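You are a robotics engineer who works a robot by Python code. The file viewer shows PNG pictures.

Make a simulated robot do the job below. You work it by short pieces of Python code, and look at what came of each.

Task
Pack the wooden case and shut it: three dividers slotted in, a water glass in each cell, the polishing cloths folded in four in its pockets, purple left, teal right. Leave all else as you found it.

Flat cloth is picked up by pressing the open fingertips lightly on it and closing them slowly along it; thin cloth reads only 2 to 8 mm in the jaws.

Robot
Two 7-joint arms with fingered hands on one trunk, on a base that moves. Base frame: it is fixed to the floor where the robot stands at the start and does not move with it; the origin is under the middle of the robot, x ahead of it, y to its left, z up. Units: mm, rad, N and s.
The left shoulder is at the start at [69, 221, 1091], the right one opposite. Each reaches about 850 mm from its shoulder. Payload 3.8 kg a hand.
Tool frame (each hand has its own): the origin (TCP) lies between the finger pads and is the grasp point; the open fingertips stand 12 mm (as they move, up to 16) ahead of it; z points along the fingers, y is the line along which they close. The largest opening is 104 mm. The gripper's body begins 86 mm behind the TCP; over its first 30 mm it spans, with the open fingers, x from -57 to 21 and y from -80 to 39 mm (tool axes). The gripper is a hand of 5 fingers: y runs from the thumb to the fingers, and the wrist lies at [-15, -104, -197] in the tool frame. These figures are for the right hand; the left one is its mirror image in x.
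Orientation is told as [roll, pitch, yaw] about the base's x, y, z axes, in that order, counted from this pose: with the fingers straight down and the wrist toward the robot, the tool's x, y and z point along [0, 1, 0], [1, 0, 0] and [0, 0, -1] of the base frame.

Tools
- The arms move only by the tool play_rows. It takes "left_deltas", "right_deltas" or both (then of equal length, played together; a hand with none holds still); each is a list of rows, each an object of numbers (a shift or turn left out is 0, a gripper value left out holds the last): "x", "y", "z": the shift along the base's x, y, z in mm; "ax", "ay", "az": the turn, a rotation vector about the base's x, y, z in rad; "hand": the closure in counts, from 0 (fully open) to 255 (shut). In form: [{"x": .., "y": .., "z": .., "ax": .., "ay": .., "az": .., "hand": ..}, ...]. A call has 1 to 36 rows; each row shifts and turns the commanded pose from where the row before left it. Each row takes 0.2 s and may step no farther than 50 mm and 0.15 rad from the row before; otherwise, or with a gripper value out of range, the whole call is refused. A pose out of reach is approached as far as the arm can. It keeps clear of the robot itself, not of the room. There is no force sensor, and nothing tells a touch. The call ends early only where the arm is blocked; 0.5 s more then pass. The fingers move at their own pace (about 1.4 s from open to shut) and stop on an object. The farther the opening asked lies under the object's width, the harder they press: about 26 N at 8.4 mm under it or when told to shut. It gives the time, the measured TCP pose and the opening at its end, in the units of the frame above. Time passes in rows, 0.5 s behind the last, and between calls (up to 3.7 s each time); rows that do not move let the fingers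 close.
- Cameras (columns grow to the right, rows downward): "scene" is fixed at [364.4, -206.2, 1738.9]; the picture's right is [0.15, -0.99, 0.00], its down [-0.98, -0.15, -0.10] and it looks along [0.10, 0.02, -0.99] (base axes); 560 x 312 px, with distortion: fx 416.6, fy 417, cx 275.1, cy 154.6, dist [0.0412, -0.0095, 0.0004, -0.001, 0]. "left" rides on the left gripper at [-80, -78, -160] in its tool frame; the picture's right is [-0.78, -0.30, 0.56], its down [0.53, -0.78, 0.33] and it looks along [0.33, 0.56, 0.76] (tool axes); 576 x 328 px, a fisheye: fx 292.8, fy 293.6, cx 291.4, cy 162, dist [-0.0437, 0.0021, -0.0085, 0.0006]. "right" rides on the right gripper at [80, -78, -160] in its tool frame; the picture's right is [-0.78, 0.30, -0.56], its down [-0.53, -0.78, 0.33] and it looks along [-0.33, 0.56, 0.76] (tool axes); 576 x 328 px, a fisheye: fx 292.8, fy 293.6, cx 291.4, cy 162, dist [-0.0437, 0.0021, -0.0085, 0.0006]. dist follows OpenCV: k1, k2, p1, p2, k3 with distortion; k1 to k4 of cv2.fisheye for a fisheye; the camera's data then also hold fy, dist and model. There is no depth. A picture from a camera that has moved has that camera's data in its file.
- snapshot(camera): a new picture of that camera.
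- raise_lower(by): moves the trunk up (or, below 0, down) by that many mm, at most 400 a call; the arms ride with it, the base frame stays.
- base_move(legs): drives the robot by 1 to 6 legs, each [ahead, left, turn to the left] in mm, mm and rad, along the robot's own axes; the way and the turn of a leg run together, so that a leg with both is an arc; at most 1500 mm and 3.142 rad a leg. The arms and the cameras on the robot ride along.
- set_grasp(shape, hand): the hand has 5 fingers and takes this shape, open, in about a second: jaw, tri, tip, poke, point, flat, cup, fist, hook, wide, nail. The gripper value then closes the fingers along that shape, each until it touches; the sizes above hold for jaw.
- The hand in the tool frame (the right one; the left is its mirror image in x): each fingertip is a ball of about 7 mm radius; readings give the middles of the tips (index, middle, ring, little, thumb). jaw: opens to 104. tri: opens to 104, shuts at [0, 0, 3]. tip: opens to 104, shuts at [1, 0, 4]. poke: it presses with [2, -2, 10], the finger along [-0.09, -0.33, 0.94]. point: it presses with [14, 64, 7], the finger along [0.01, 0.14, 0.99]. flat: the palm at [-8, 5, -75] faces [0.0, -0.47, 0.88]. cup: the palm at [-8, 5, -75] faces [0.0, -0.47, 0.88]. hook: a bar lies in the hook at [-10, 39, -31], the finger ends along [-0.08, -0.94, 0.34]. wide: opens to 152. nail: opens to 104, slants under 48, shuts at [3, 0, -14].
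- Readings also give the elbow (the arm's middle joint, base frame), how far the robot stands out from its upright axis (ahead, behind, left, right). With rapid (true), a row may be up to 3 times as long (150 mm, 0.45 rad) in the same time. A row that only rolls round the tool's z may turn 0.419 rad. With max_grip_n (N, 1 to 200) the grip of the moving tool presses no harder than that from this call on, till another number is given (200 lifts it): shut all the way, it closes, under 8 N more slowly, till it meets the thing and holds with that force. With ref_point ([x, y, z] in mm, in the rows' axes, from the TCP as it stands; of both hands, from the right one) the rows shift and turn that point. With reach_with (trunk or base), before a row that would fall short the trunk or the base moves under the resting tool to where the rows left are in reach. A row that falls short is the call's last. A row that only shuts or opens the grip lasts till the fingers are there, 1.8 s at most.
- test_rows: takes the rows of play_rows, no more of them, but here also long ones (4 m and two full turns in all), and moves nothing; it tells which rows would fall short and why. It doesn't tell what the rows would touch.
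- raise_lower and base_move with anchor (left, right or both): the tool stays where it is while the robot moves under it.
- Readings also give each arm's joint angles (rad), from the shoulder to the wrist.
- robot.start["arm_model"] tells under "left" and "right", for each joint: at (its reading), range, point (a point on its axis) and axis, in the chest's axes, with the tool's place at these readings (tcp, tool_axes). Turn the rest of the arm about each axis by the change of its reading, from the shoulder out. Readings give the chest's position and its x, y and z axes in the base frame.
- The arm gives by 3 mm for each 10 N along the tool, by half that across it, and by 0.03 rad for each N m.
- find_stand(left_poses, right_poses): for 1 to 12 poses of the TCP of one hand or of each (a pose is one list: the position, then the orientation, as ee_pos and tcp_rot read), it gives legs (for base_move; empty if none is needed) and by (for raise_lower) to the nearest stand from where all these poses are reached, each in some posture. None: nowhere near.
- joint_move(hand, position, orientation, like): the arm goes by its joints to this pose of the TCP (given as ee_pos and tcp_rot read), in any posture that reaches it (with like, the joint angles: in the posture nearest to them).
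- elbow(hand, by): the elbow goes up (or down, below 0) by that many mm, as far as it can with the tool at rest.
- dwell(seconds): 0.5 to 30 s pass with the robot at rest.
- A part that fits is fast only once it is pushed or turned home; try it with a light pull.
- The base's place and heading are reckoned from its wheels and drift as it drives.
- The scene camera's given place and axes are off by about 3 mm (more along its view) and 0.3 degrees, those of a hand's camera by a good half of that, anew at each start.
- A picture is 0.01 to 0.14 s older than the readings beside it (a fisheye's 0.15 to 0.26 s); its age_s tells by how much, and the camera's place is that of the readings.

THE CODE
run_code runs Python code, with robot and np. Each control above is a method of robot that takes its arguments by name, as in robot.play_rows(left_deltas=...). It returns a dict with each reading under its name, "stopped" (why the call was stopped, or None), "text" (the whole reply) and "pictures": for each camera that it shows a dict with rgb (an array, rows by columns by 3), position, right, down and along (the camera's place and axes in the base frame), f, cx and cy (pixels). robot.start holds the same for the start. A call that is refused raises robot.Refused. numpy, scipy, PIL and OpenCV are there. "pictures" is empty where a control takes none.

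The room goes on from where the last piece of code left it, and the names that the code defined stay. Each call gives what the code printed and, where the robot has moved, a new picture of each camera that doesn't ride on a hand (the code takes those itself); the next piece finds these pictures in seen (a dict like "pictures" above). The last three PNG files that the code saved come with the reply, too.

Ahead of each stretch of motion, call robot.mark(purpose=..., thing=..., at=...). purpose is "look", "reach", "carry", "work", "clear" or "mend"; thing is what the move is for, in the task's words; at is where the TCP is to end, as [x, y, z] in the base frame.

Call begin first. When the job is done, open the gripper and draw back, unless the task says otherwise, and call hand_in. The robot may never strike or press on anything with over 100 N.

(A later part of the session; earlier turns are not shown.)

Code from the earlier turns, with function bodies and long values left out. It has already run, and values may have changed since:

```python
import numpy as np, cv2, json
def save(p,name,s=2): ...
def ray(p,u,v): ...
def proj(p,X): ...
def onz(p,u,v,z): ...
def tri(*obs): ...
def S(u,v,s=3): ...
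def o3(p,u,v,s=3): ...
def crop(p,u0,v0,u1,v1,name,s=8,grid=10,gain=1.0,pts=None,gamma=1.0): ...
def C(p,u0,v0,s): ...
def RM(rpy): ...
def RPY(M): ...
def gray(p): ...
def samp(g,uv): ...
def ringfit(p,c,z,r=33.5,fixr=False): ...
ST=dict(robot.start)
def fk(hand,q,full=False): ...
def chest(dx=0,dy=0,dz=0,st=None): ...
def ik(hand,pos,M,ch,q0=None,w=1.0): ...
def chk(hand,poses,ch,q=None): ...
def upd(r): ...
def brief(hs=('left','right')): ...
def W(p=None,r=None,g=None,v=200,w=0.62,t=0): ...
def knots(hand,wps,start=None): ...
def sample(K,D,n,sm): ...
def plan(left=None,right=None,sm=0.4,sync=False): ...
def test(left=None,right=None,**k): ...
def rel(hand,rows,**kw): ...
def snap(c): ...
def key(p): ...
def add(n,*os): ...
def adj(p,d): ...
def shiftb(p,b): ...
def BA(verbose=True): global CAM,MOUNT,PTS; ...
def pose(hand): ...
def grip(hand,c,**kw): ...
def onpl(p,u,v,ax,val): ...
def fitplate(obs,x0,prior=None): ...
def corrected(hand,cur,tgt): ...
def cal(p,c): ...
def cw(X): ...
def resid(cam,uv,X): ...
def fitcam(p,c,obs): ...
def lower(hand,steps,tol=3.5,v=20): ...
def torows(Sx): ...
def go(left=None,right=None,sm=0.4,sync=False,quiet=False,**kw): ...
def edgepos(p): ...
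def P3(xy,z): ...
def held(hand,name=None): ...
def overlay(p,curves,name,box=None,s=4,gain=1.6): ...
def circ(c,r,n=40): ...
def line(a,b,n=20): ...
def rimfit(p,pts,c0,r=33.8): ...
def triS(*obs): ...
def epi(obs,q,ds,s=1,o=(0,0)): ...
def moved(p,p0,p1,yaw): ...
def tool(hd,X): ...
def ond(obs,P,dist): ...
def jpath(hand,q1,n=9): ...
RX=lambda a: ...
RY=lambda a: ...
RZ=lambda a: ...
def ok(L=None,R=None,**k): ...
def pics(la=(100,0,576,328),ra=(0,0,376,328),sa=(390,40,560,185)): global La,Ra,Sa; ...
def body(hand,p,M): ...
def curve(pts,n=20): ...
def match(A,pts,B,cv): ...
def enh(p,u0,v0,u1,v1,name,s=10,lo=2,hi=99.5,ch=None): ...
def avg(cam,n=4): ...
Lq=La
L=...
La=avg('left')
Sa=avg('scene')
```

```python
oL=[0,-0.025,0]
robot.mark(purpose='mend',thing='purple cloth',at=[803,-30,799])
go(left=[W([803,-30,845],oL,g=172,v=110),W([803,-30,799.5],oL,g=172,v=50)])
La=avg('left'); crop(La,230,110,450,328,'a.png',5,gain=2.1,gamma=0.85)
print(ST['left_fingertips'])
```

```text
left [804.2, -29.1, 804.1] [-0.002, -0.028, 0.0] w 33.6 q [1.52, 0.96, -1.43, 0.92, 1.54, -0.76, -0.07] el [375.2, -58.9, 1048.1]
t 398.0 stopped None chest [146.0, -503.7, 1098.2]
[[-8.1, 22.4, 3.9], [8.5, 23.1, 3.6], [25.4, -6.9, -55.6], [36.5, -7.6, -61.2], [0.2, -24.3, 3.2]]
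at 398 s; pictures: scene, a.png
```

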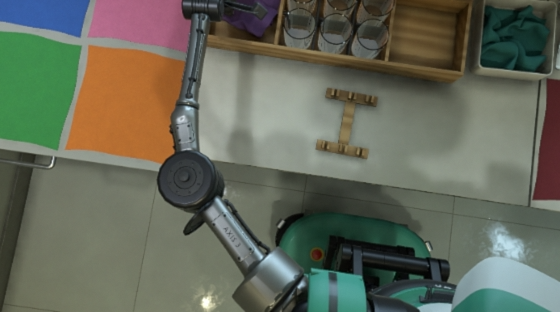

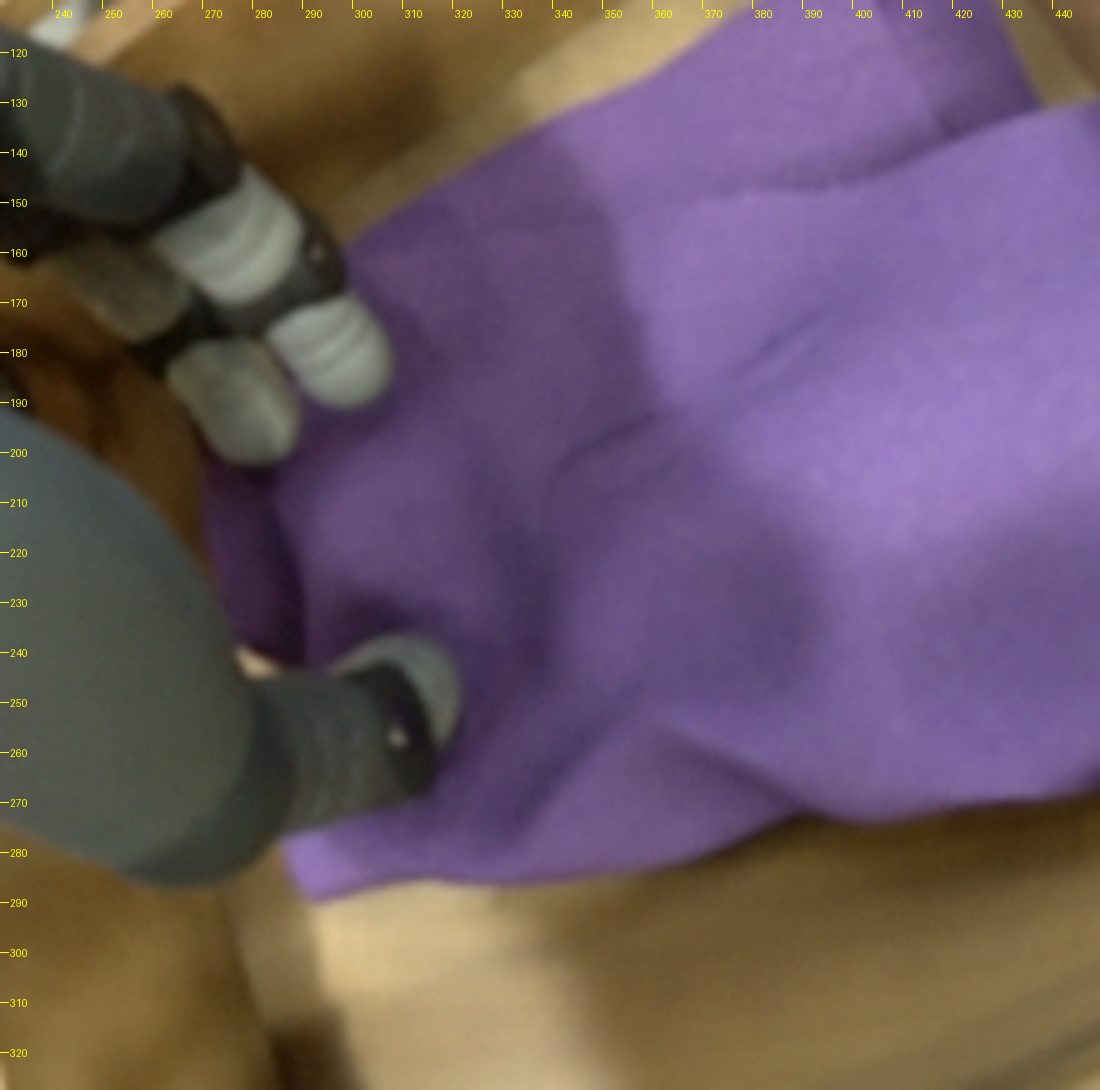

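```python
L=[W([785,-30,800],oL,g=104,t=1.5),W([785,-30,800],oL,g=104,t=0.3),W([783,-32,840],oL,g=110,v=70),W([745,-62,905],oL,g=112,v=140)]
go(left=L)
La=avg('left'); crop(La,230,90,450,310,'a.png',5,gain=2.0,gamma=0.85); enh(La,260,110,430,280,'b.png',6)
Sa=avg('scene'); crop(Sa,210,0,300,60,'s.png',12,gain=2.0,gamma=0.8)
```

```text
left [743.6, -60.6, 903.7] [0.0, -0.028, 0.0] w 58.3 q [1.64, 1.24, -1.37, 1.44, 1.38, -0.98, 0.23] el [306.1, -14.7, 1079.3]
t 402.0 stopped None chest [148.9, -503.5, 1099.1]
at 402 s; pictures: scene, a.png, b.png, s.png
```

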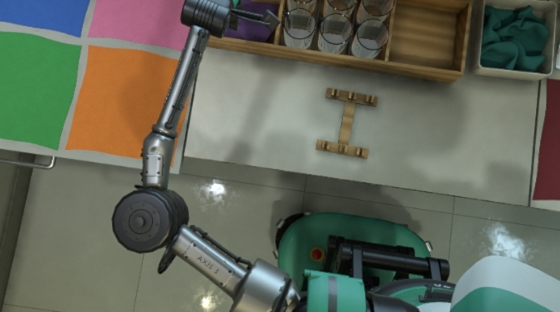

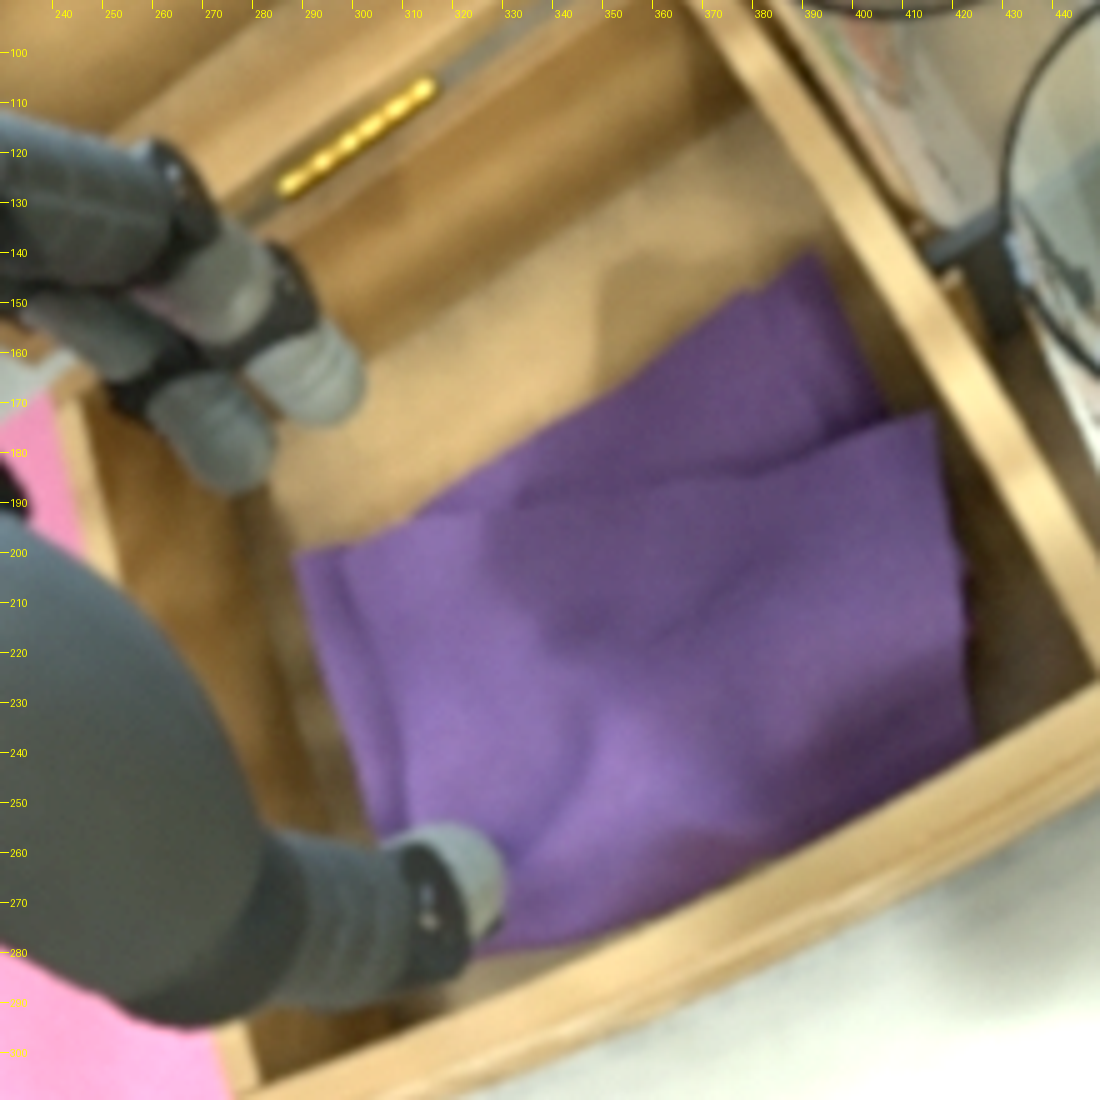

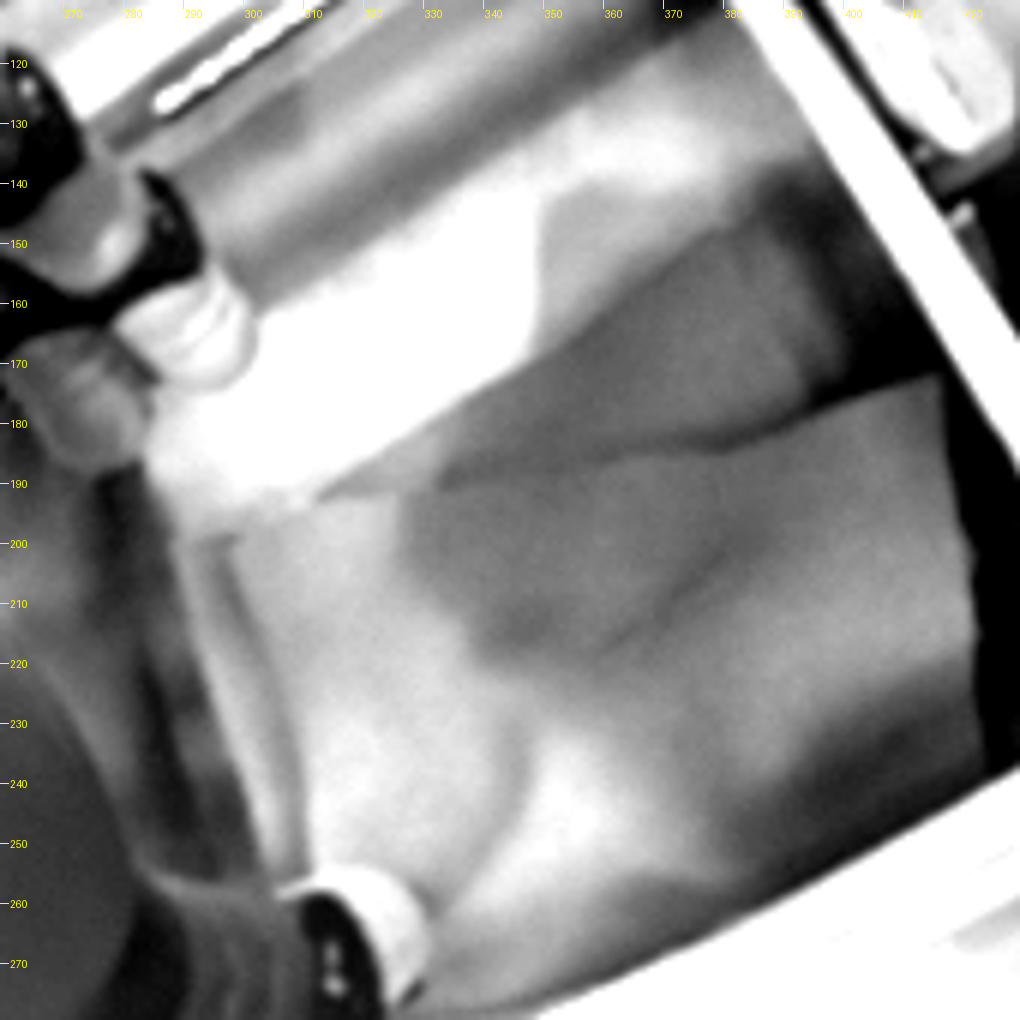

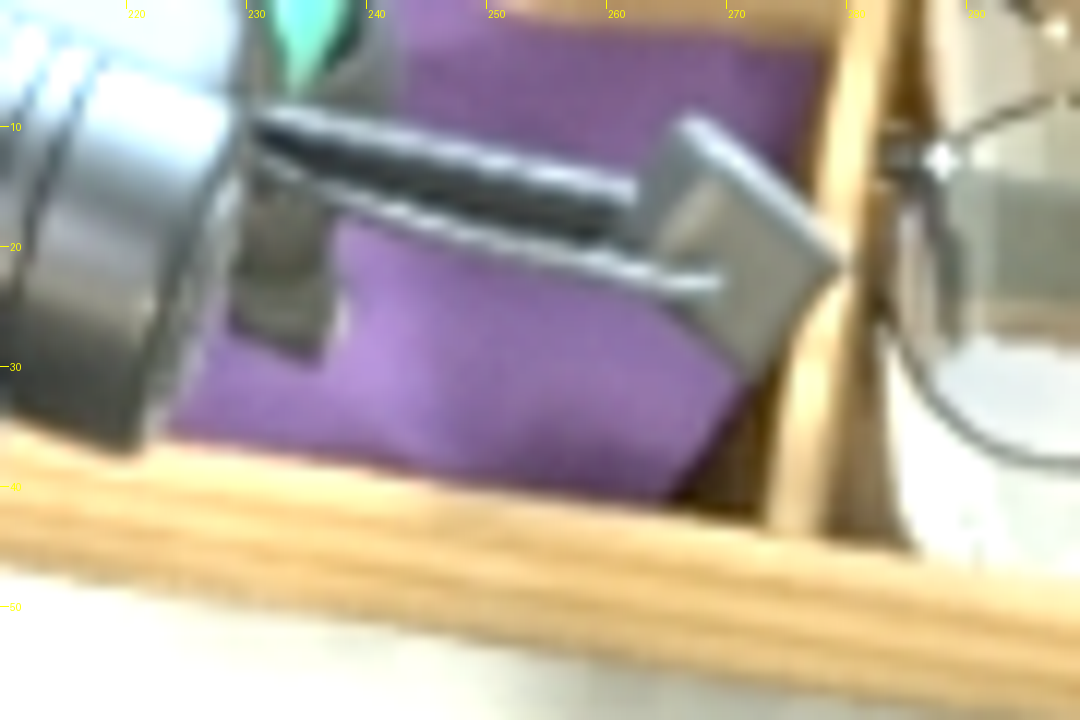

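```python
La=avg('left',6)
crop(La,370,130,445,250,'a.png',9,gain=2.8,gamma=0.8)
for nm,p in [('L2c',(393,139)),('L3c',(378,147)),('L4c',(417,171)),('L4e',(380,185)),('L4e2',(335,190)),('L3e',(345,173)),('peek1',(423,203)),('peek2',(424,217)),('L4r',(425,238)),('farL',(288,200)),('sp',(335,280))]: print(nm,onz(La,*p,792).round(0),onz(La,*p,812).round(0))
print(La['position'])
```

```text
L2c [ 816. -139.  792.] [ 804. -139.  812.]
L3c [ 818. -121.  792.] [ 806. -122.  812.]
L4c [ 771. -143.  792.] [ 763. -143.  812.]
L4e [ 780. -104.  792.] [ 771. -106.  812.]
L4e2 [802. -58. 792.] [792. -64. 812.]
L3e [813. -76. 792.] [802. -81. 812.]
peek1 [ 740. -133.  792.] [ 734. -133.  812.]
peek2 [ 728. -127.  792.] [ 723. -128.  812.]
L4r [ 710. -119.  792.] [ 706. -121.  812.]
farL [823.  -1. 792.] [811. -11. 812.]
sp [714. -22. 792.] [710. -31. 812.]
[ 662.33151249 -141.25825047 1060.36091747]
at 402 s; pictures: a.png
```

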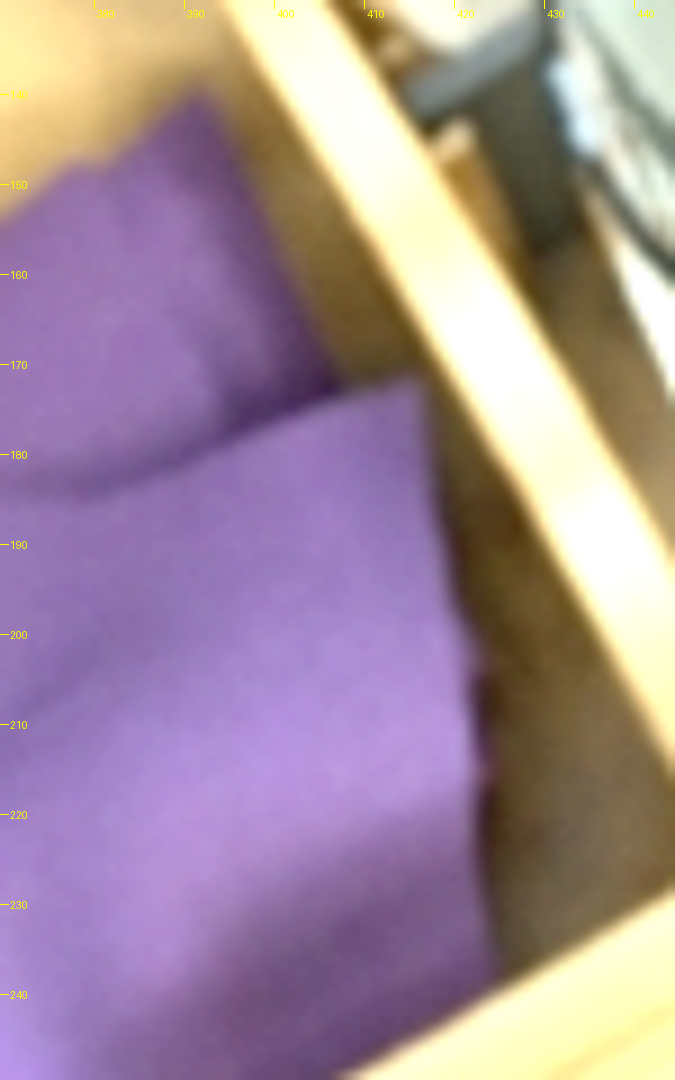

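```python
oP=[-0.1,-0.025,0]
print(body('left',[763,-120,797],RM(oP)))
robot.mark(purpose='mend',thing='purple cloth',at=[763,-120,797])
L=[W([763,-119,850],oP,g=124,v=110),W([763,-119,797.5],oP,g=124,v=50)]
if ok(L,None):
    go(left=L)
    La=avg('left'); crop(La,200,110,420,328,'a.png',5,gain=2.3,gamma=0.85)
    print(ST['left_fingertips'])
```

```text
{'cam': [681.0, -184.0, 962.0], 'wrist': [654.0, -85.0, 989.0], 'kn1': [803.0, -128.0, 869.0], 'kn2': [796.0, -57.0, 872.0], 'lit': [757.0, -70.0, 847.0], 'th': [701.0, -126.0, 887.0]}
left [763.9, -120.7, 801.5] [-0.1, -0.024, 0.004] w 53.9 q [1.5, 1.12, -1.46, 1.37, 1.36, -0.73, 0.35] el [335.3, -31.6, 1054.7]
t 404.4 stopped None chest [147.0, -504.0, 1099.2]
[[-9.2, 32.6, 3.4], [7.6, 34.8, 3.6], [25.4, -6.9, -55.6], [36.4, -7.8, -60.9], [-1.0, -34.5, 2.6]]
at 404 s; pictures: scene, a.png
```

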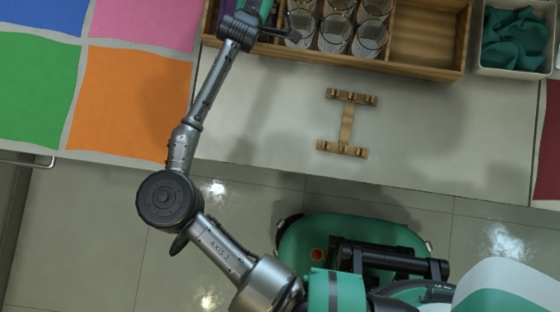

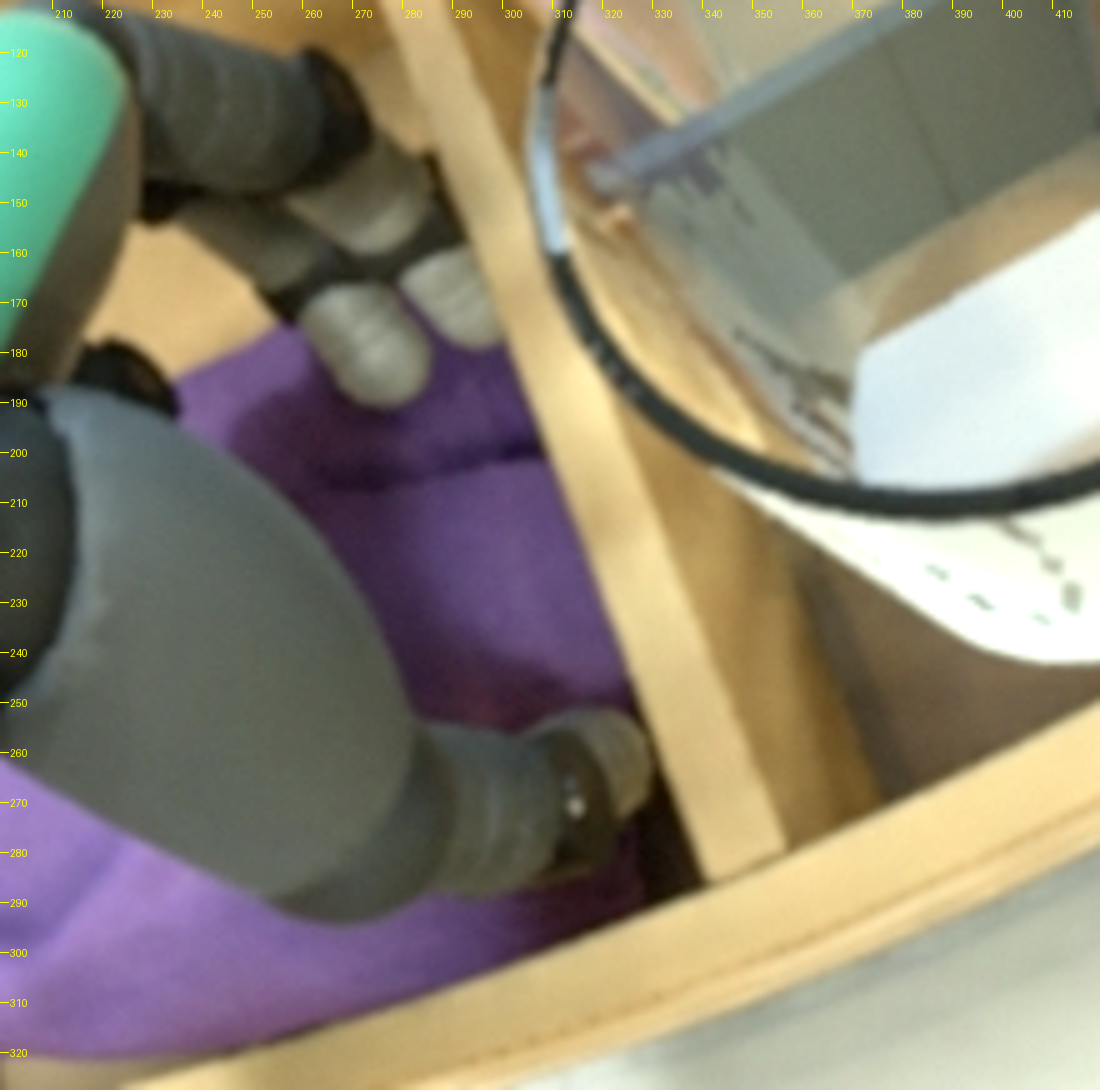

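```python
L=[W([765,-119,797],oP,g=54,t=1.6),W([765,-119,797],oP,g=54,t=0.3),W([767,-112,845],oP,g=62,v=70),W([790,-85,880],[0,0.2,0],g=130,v=110)]
go(left=L)
La=avg('left'); crop(La,220,110,440,328,'a.png',5,gain=2.1,gamma=0.85); enh(La,260,130,420,300,'b.png',6)
Sa=avg('scene'); crop(Sa,210,0,300,60,'s.png',12,gain=2.0,gamma=0.8)
```

```text
left [789.7, -83.4, 877.5] [0.005, 0.202, 0.003] w 50.4 q [1.72, 0.87, -1.44, 0.94, 1.46, -1.17, 0.08] el [397.4, -77.5, 1079.7]
t 409.3 stopped None chest [149.9, -503.0, 1098.0]
at 409 s; pictures: scene, a.png, b.png, s.png
```

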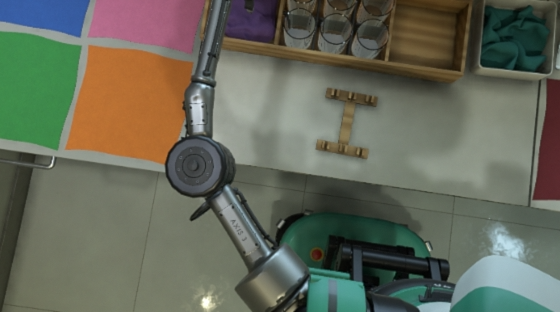

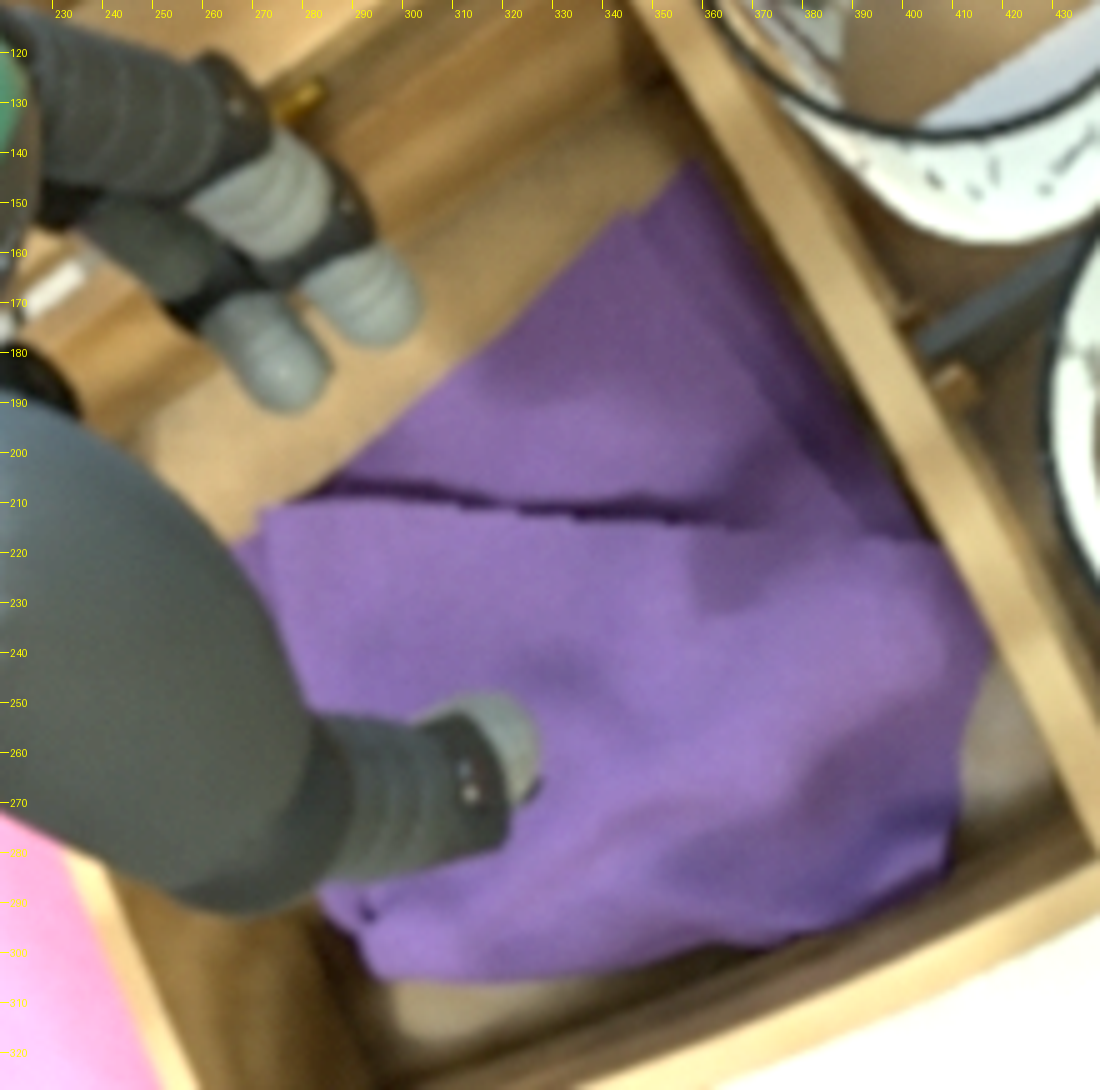

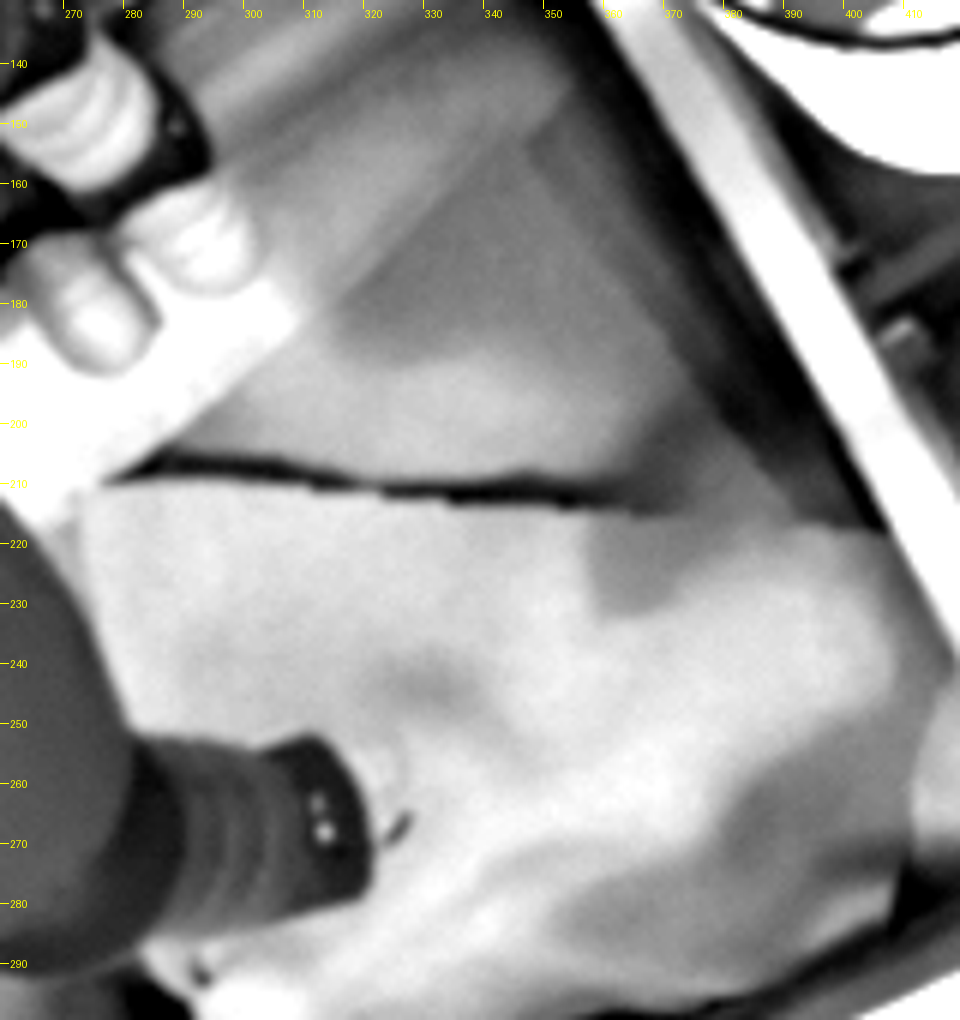

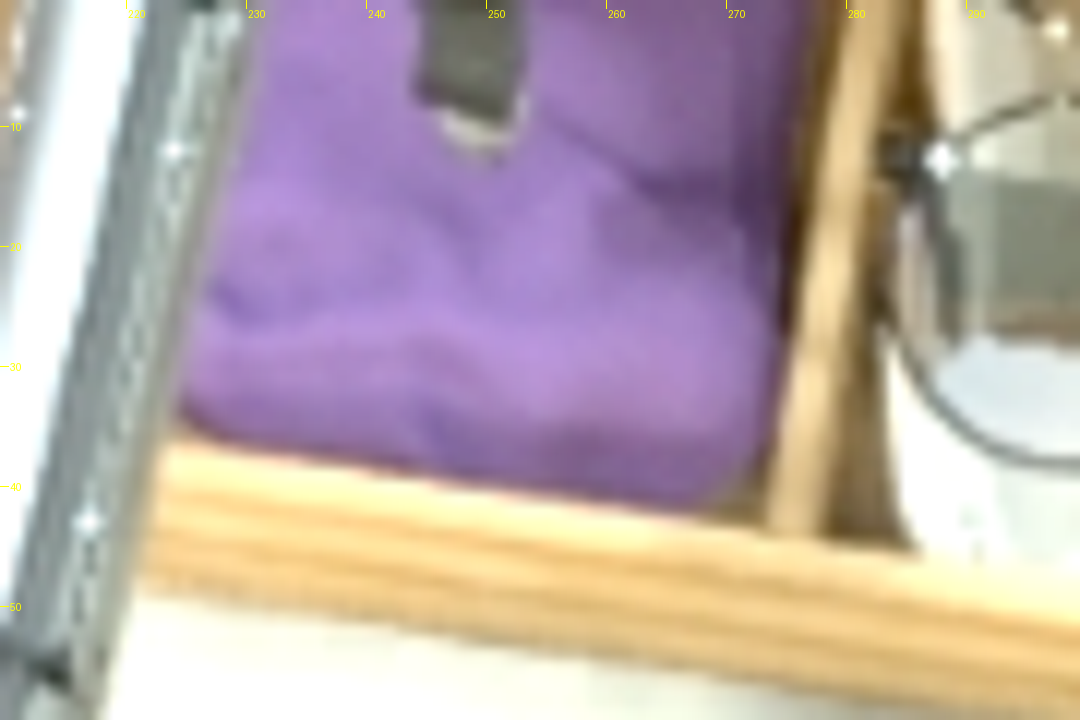

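```python
for nm,p in [('L2c',(358,141)),('L3c',(344,152)),('tube',(272,211)),('e1',(300,210)),('e2',(325,212)),('e3',(350,214)),('e4',(375,216)),('e5',(395,217)),('e6',(408,218)),('r1',(417,238)),('sp r',(408,284)),('sp m',(360,298)),('sp l',(296,305)),('L3e',(320,176)),('L3e2',(290,202))]: print(nm,onz(La,*p,792).round(0),onz(La,*p,810).round(0))
sc=curve([(253,7),(256,9),(260,12),(264,15.5),(268,17.5)])
E=match(La,[(335,213),(350,214),(362,215)],Sa,sc)
print(La['position'])
```

```text
L2c [ 840. -133.  792.] [ 833. -135.  810.]
L3c [ 838. -116.  792.] [ 832. -120.  810.]
tube [827. -21. 792.] [821. -31. 810.]
e1 [813. -50. 792.] [808. -58. 810.]
e2 [798. -73. 792.] [794. -79. 810.]
e3 [785. -93. 792.] [782. -98. 810.]
e4 [ 771. -113.  792.] [ 770. -117.  810.]
e5 [ 761. -129.  792.] [ 760. -131.  810.]
e6 [ 755. -138.  792.] [ 754. -140.  810.]
r1 [ 735. -137.  792.] [ 736. -139.  810.]
sp r [ 702. -112.  792.] [ 705. -116.  810.]
sp m [709. -67. 792.] [712. -73. 810.]
sp l [727.  -1. 792.] [728. -13. 810.]
L3e [831. -84. 792.] [825. -90. 810.]
L3e2 [825. -44. 792.] [819. -52. 810.]
(335, 213) [790. -86. 807.] 0.2 [256.   9.]
(350, 214) [782. -98. 809.] 0.2 [260.  12.]
(362, 215) [ 776. -107.  809.] 0.2 [264.  15.]
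[ 745.03358136 -164.65597617 1048.53467021]
at 409 s; pictures: none, as the robot has not moved
```

```python
def tcpF(F,half,M): return (np.array(F,float)-M@np.array([0,half,4.0])).round(1)
for pt,yw in ((0.4,-0.4),(0.35,-0.4),(0.3,-0.4),(0.25,-0.35)):
    oE=[0,pt,yw]; M=RM(oE)
    P0=tcpF([800,-106,804],36,M); P1=tcpF([778,-92,802],28,M); P2=tcpF([773,-89,808],22,M); P3=tcpF([773,-89,809],7,M)
    L=[W(P0+[0,0,18],oE,g=115,v=80,t=0.7),W(P0,oE,g=115,v=45),W(P1,oE,g=154,t=0.9),W(P2,oE,g=184,t=0.6)]
    if ok(L+[W(P3,oE)],None): break
print(oE,P0,P1,P2,P3)
robot.mark(purpose='mend',thing='purple cloth',at=P3.tolist())
go(left=L)
La=avg('left'); crop(La,220,110,430,310,'a.png',5,gain=2.1,gamma=0.85)
```

```text
[0, 0.4, -0.4] [770.9 -93.7 821.7] [755.7 -82.6 816.6] [755.8 -81.7 820.3] [768.5 -87.1 815.4]
left [756.8, -81.4, 817.8] [-0.001, 0.401, -0.4] w 29.3 q [1.62, 0.74, -1.4, 0.71, 1.56, -1.31, -0.46] el [416.6, -105.5, 1056.7]
t 413.8 stopped None chest [149.9, -503.0, 1098.0]
at 414 s; pictures: scene, a.png
```

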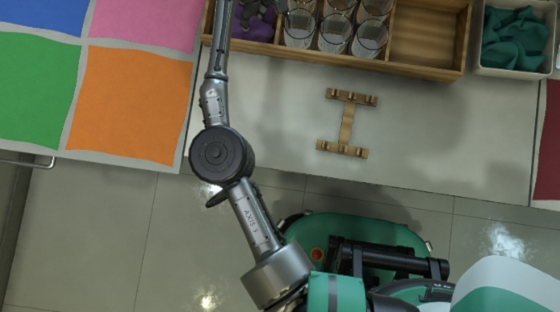

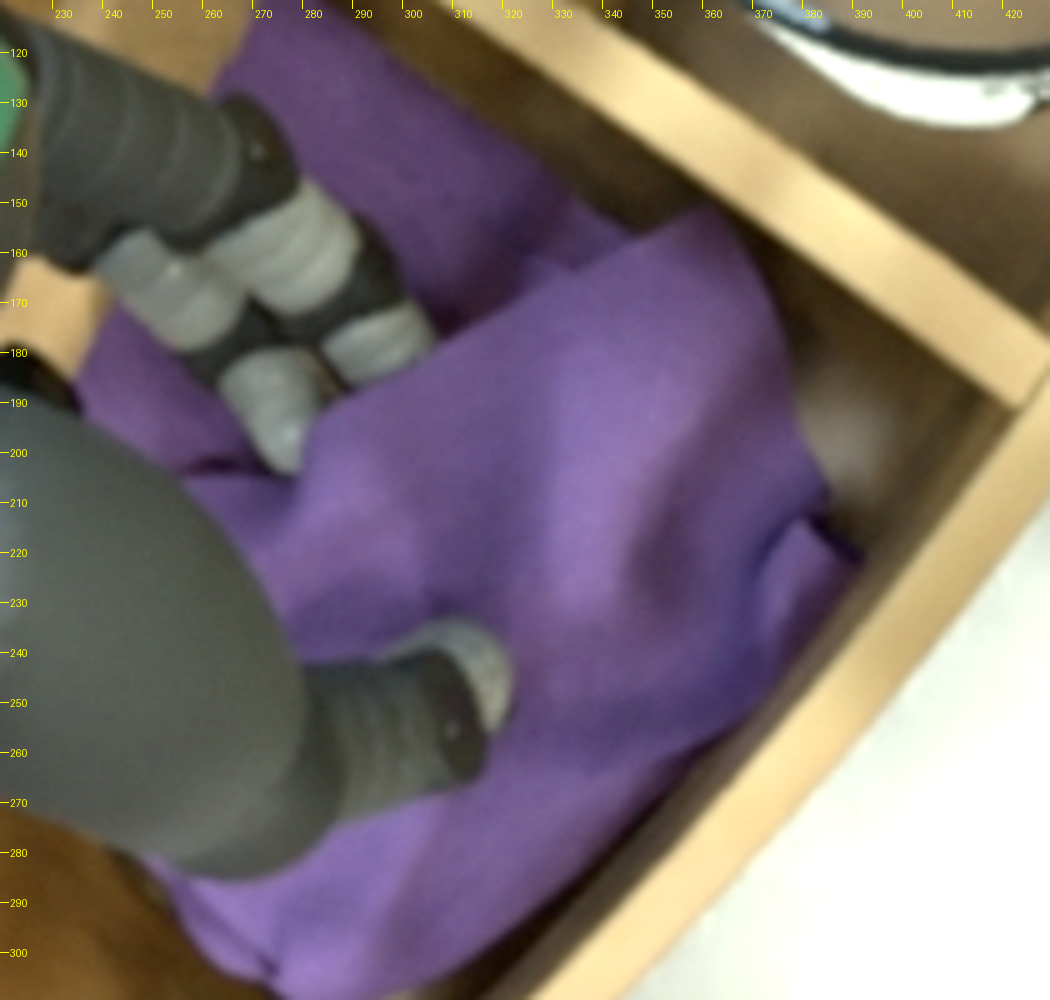

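```python
L=[W(P3+[-2,-2,0],oE,g=255,t=1.2),W(P3+[-2,-2,0],oE,g=255,t=0.4)]
go(left=L,max_grip_n=15)
print(ST['left_fingertips'])
La=avg('left'); crop(La,220,110,430,320,'a.png',5,gain=2.1,gamma=0.85)
```

```text
left [766.2, -89.3, 813.6] [-0.001, 0.401, -0.4] w 0.1 q [1.63, 0.68, -1.4, 0.62, 1.55, -1.3, -0.49] el [427.2, -120.1, 1059.0]
t 416.5 stopped None chest [149.9, -503.0, 1098.0]
[[-9.5, 2.0, 4.1], [6.5, 3.2, 5.0], [25.3, -7.6, -59.4], [36.5, -8.3, -65.9], [-1.6, -9.4, 3.4]]
at 416 s; pictures: scene, a.png
```

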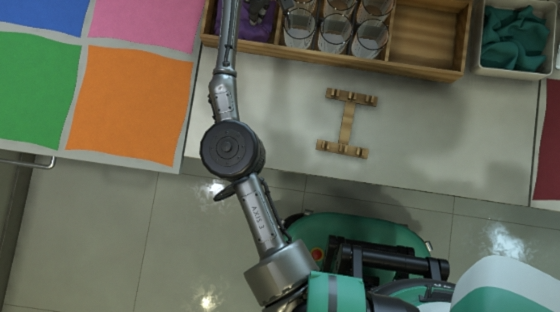

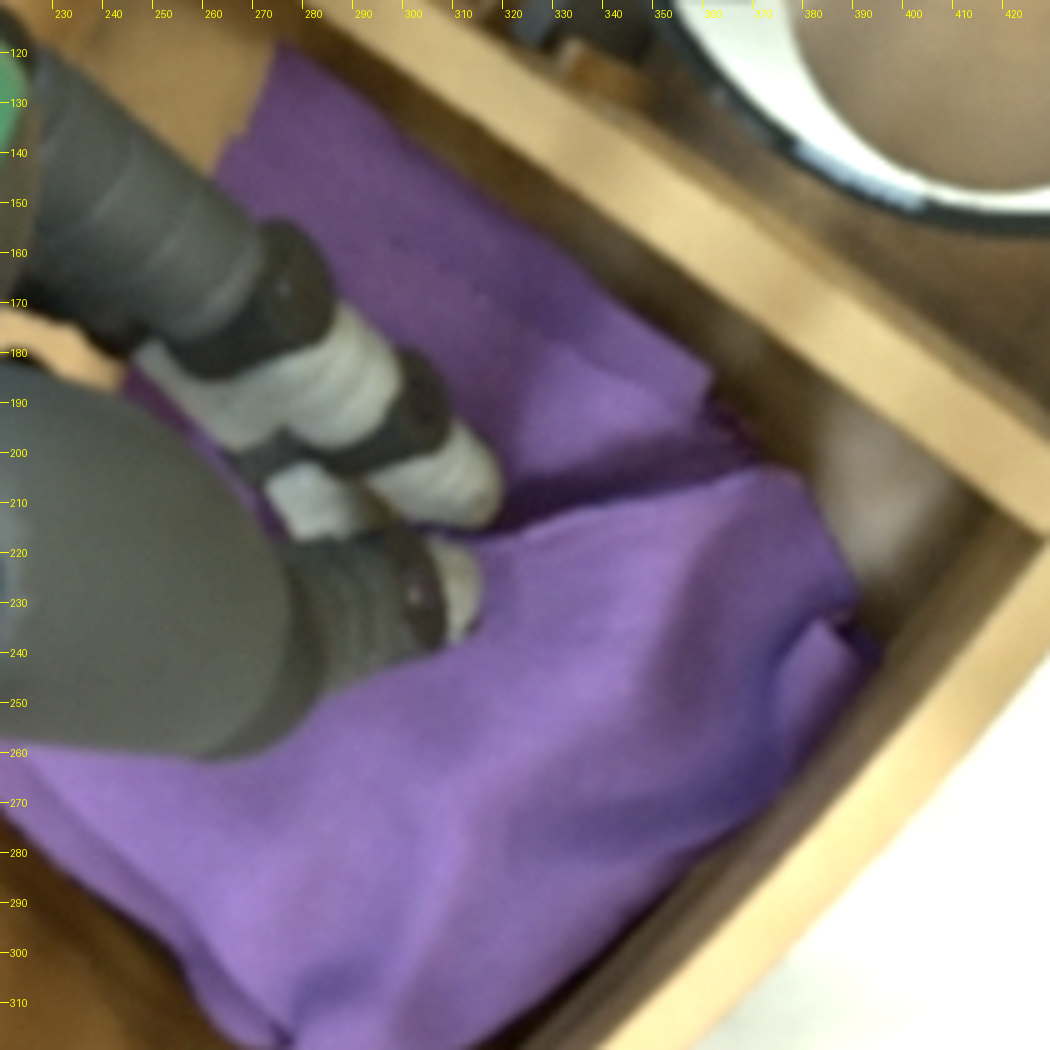

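```python
L=[W([772,-91,836],[0,0.35,-0.3],v=45),W([800,-97,836],[0,0.2,-0.05],v=50),W([820,-100,817],[0,0.05,0.1],v=45)]
if ok(L,None):
    go(left=L)
    La=avg('left'); crop(La,220,130,430,328,'a.png',5,gain=2.1,gamma=0.85)
    Sa=avg('scene'); crop(Sa,210,0,300,60,'s.png',12,gain=2.0,gamma=0.8)
```

```text
left [819.6, -100.3, 815.6] [-0.002, 0.049, 0.099] w 0.1 q [1.59, 0.85, -1.48, 0.99, 1.33, -0.89, 0.3] el [399.7, -82.2, 1053.4]
t 419.1 stopped None chest [147.5, -503.8, 1098.0]
at 419 s; pictures: scene, a.png, s.png
```

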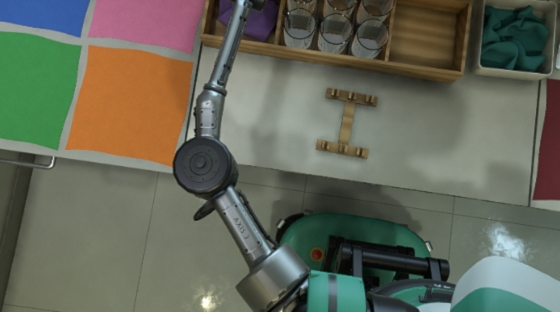

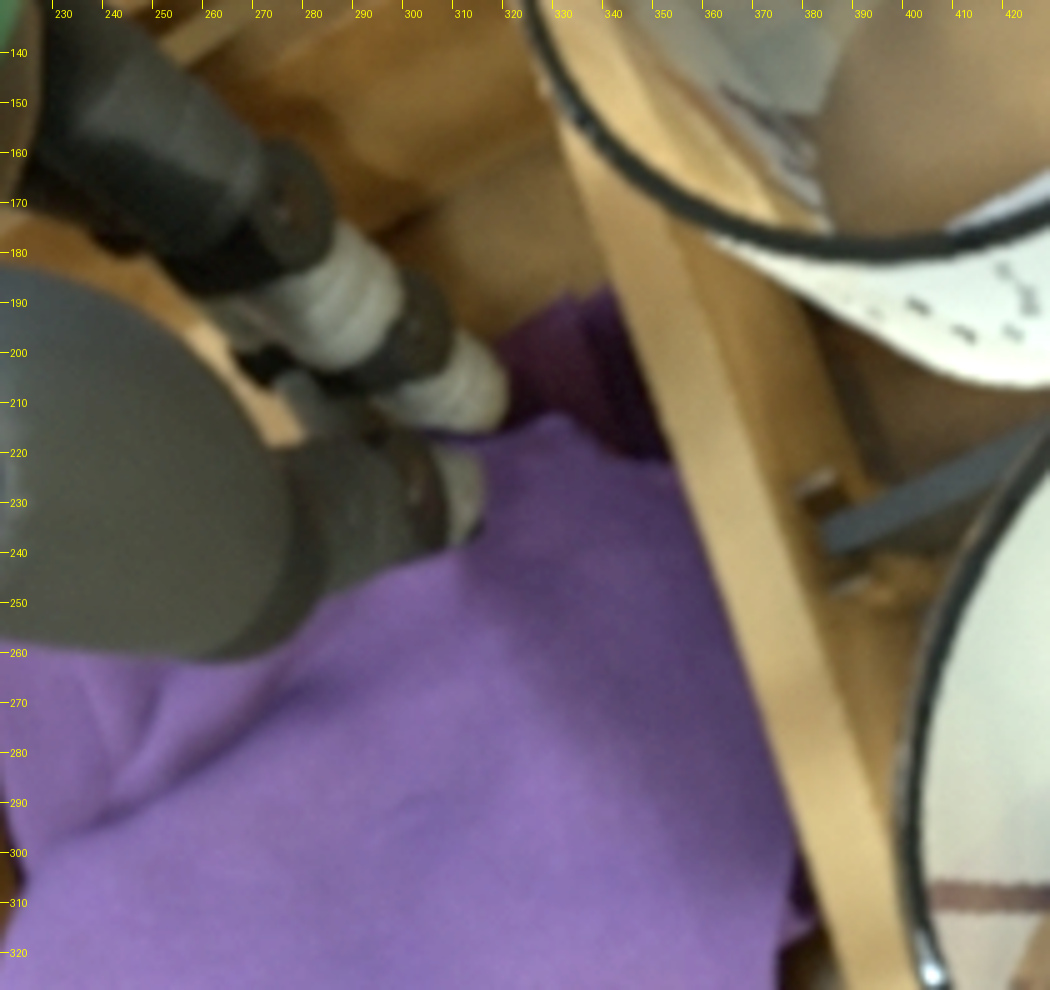

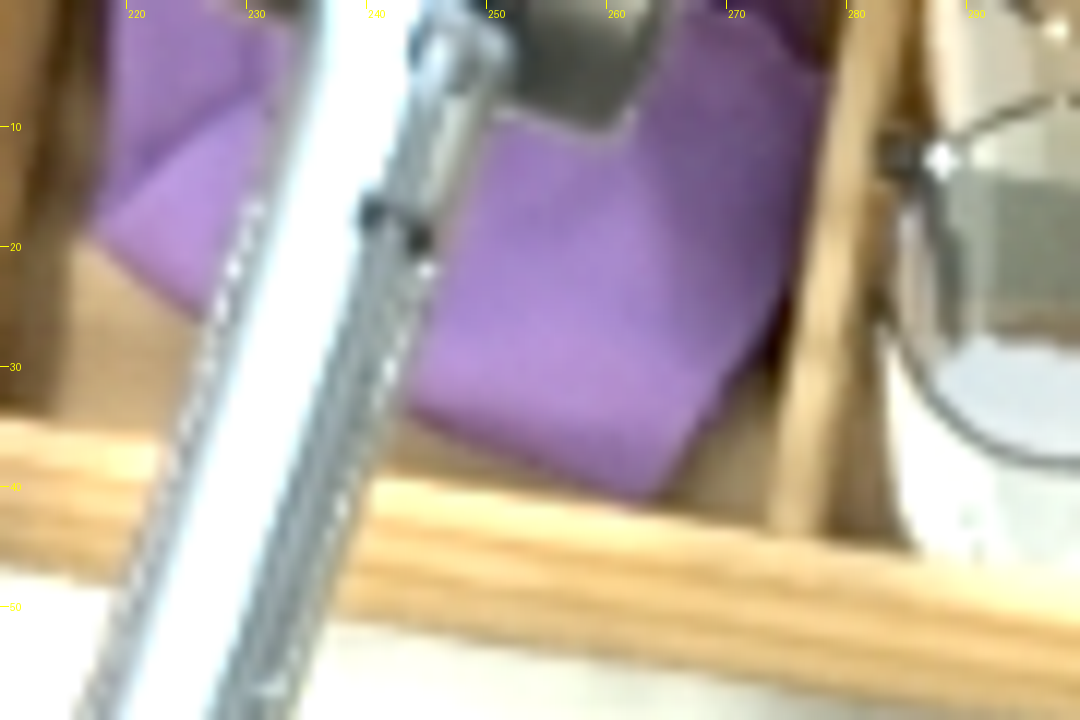

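```python
L=[W([829,-90,815],[0,0.0,0.25],v=35),W([829,-90,813],[0,0.0,0.25],g=205,t=0.6),W([825,-88,850],[0,0.0,0.15],g=195,v=60),W([750,-65,905],[0,-0.025,0],g=130,v=130)]
robot.mark(purpose='clear',thing='purple cloth',at=[750,-65,905])
go(left=L)
La=avg('left'); crop(La,230,90,450,310,'a.png',5,gain=2.0,gamma=0.85); enh(La,260,110,430,280,'b.png',6)
Sa=avg('scene'); crop(Sa,210,0,300,60,'s.png',12,gain=2.0,gamma=0.8)
```

```text
left [751.5, -62.9, 904.1] [0.001, -0.025, 0.001] w 49.7 q [1.68, 1.22, -1.42, 1.41, 1.39, -0.96, 0.22] el [313.6, -17.7, 1083.6]
t 422.6 stopped None chest [147.8, -503.3, 1099.3]
at 423 s; pictures: scene, a.png, b.png, s.png
```

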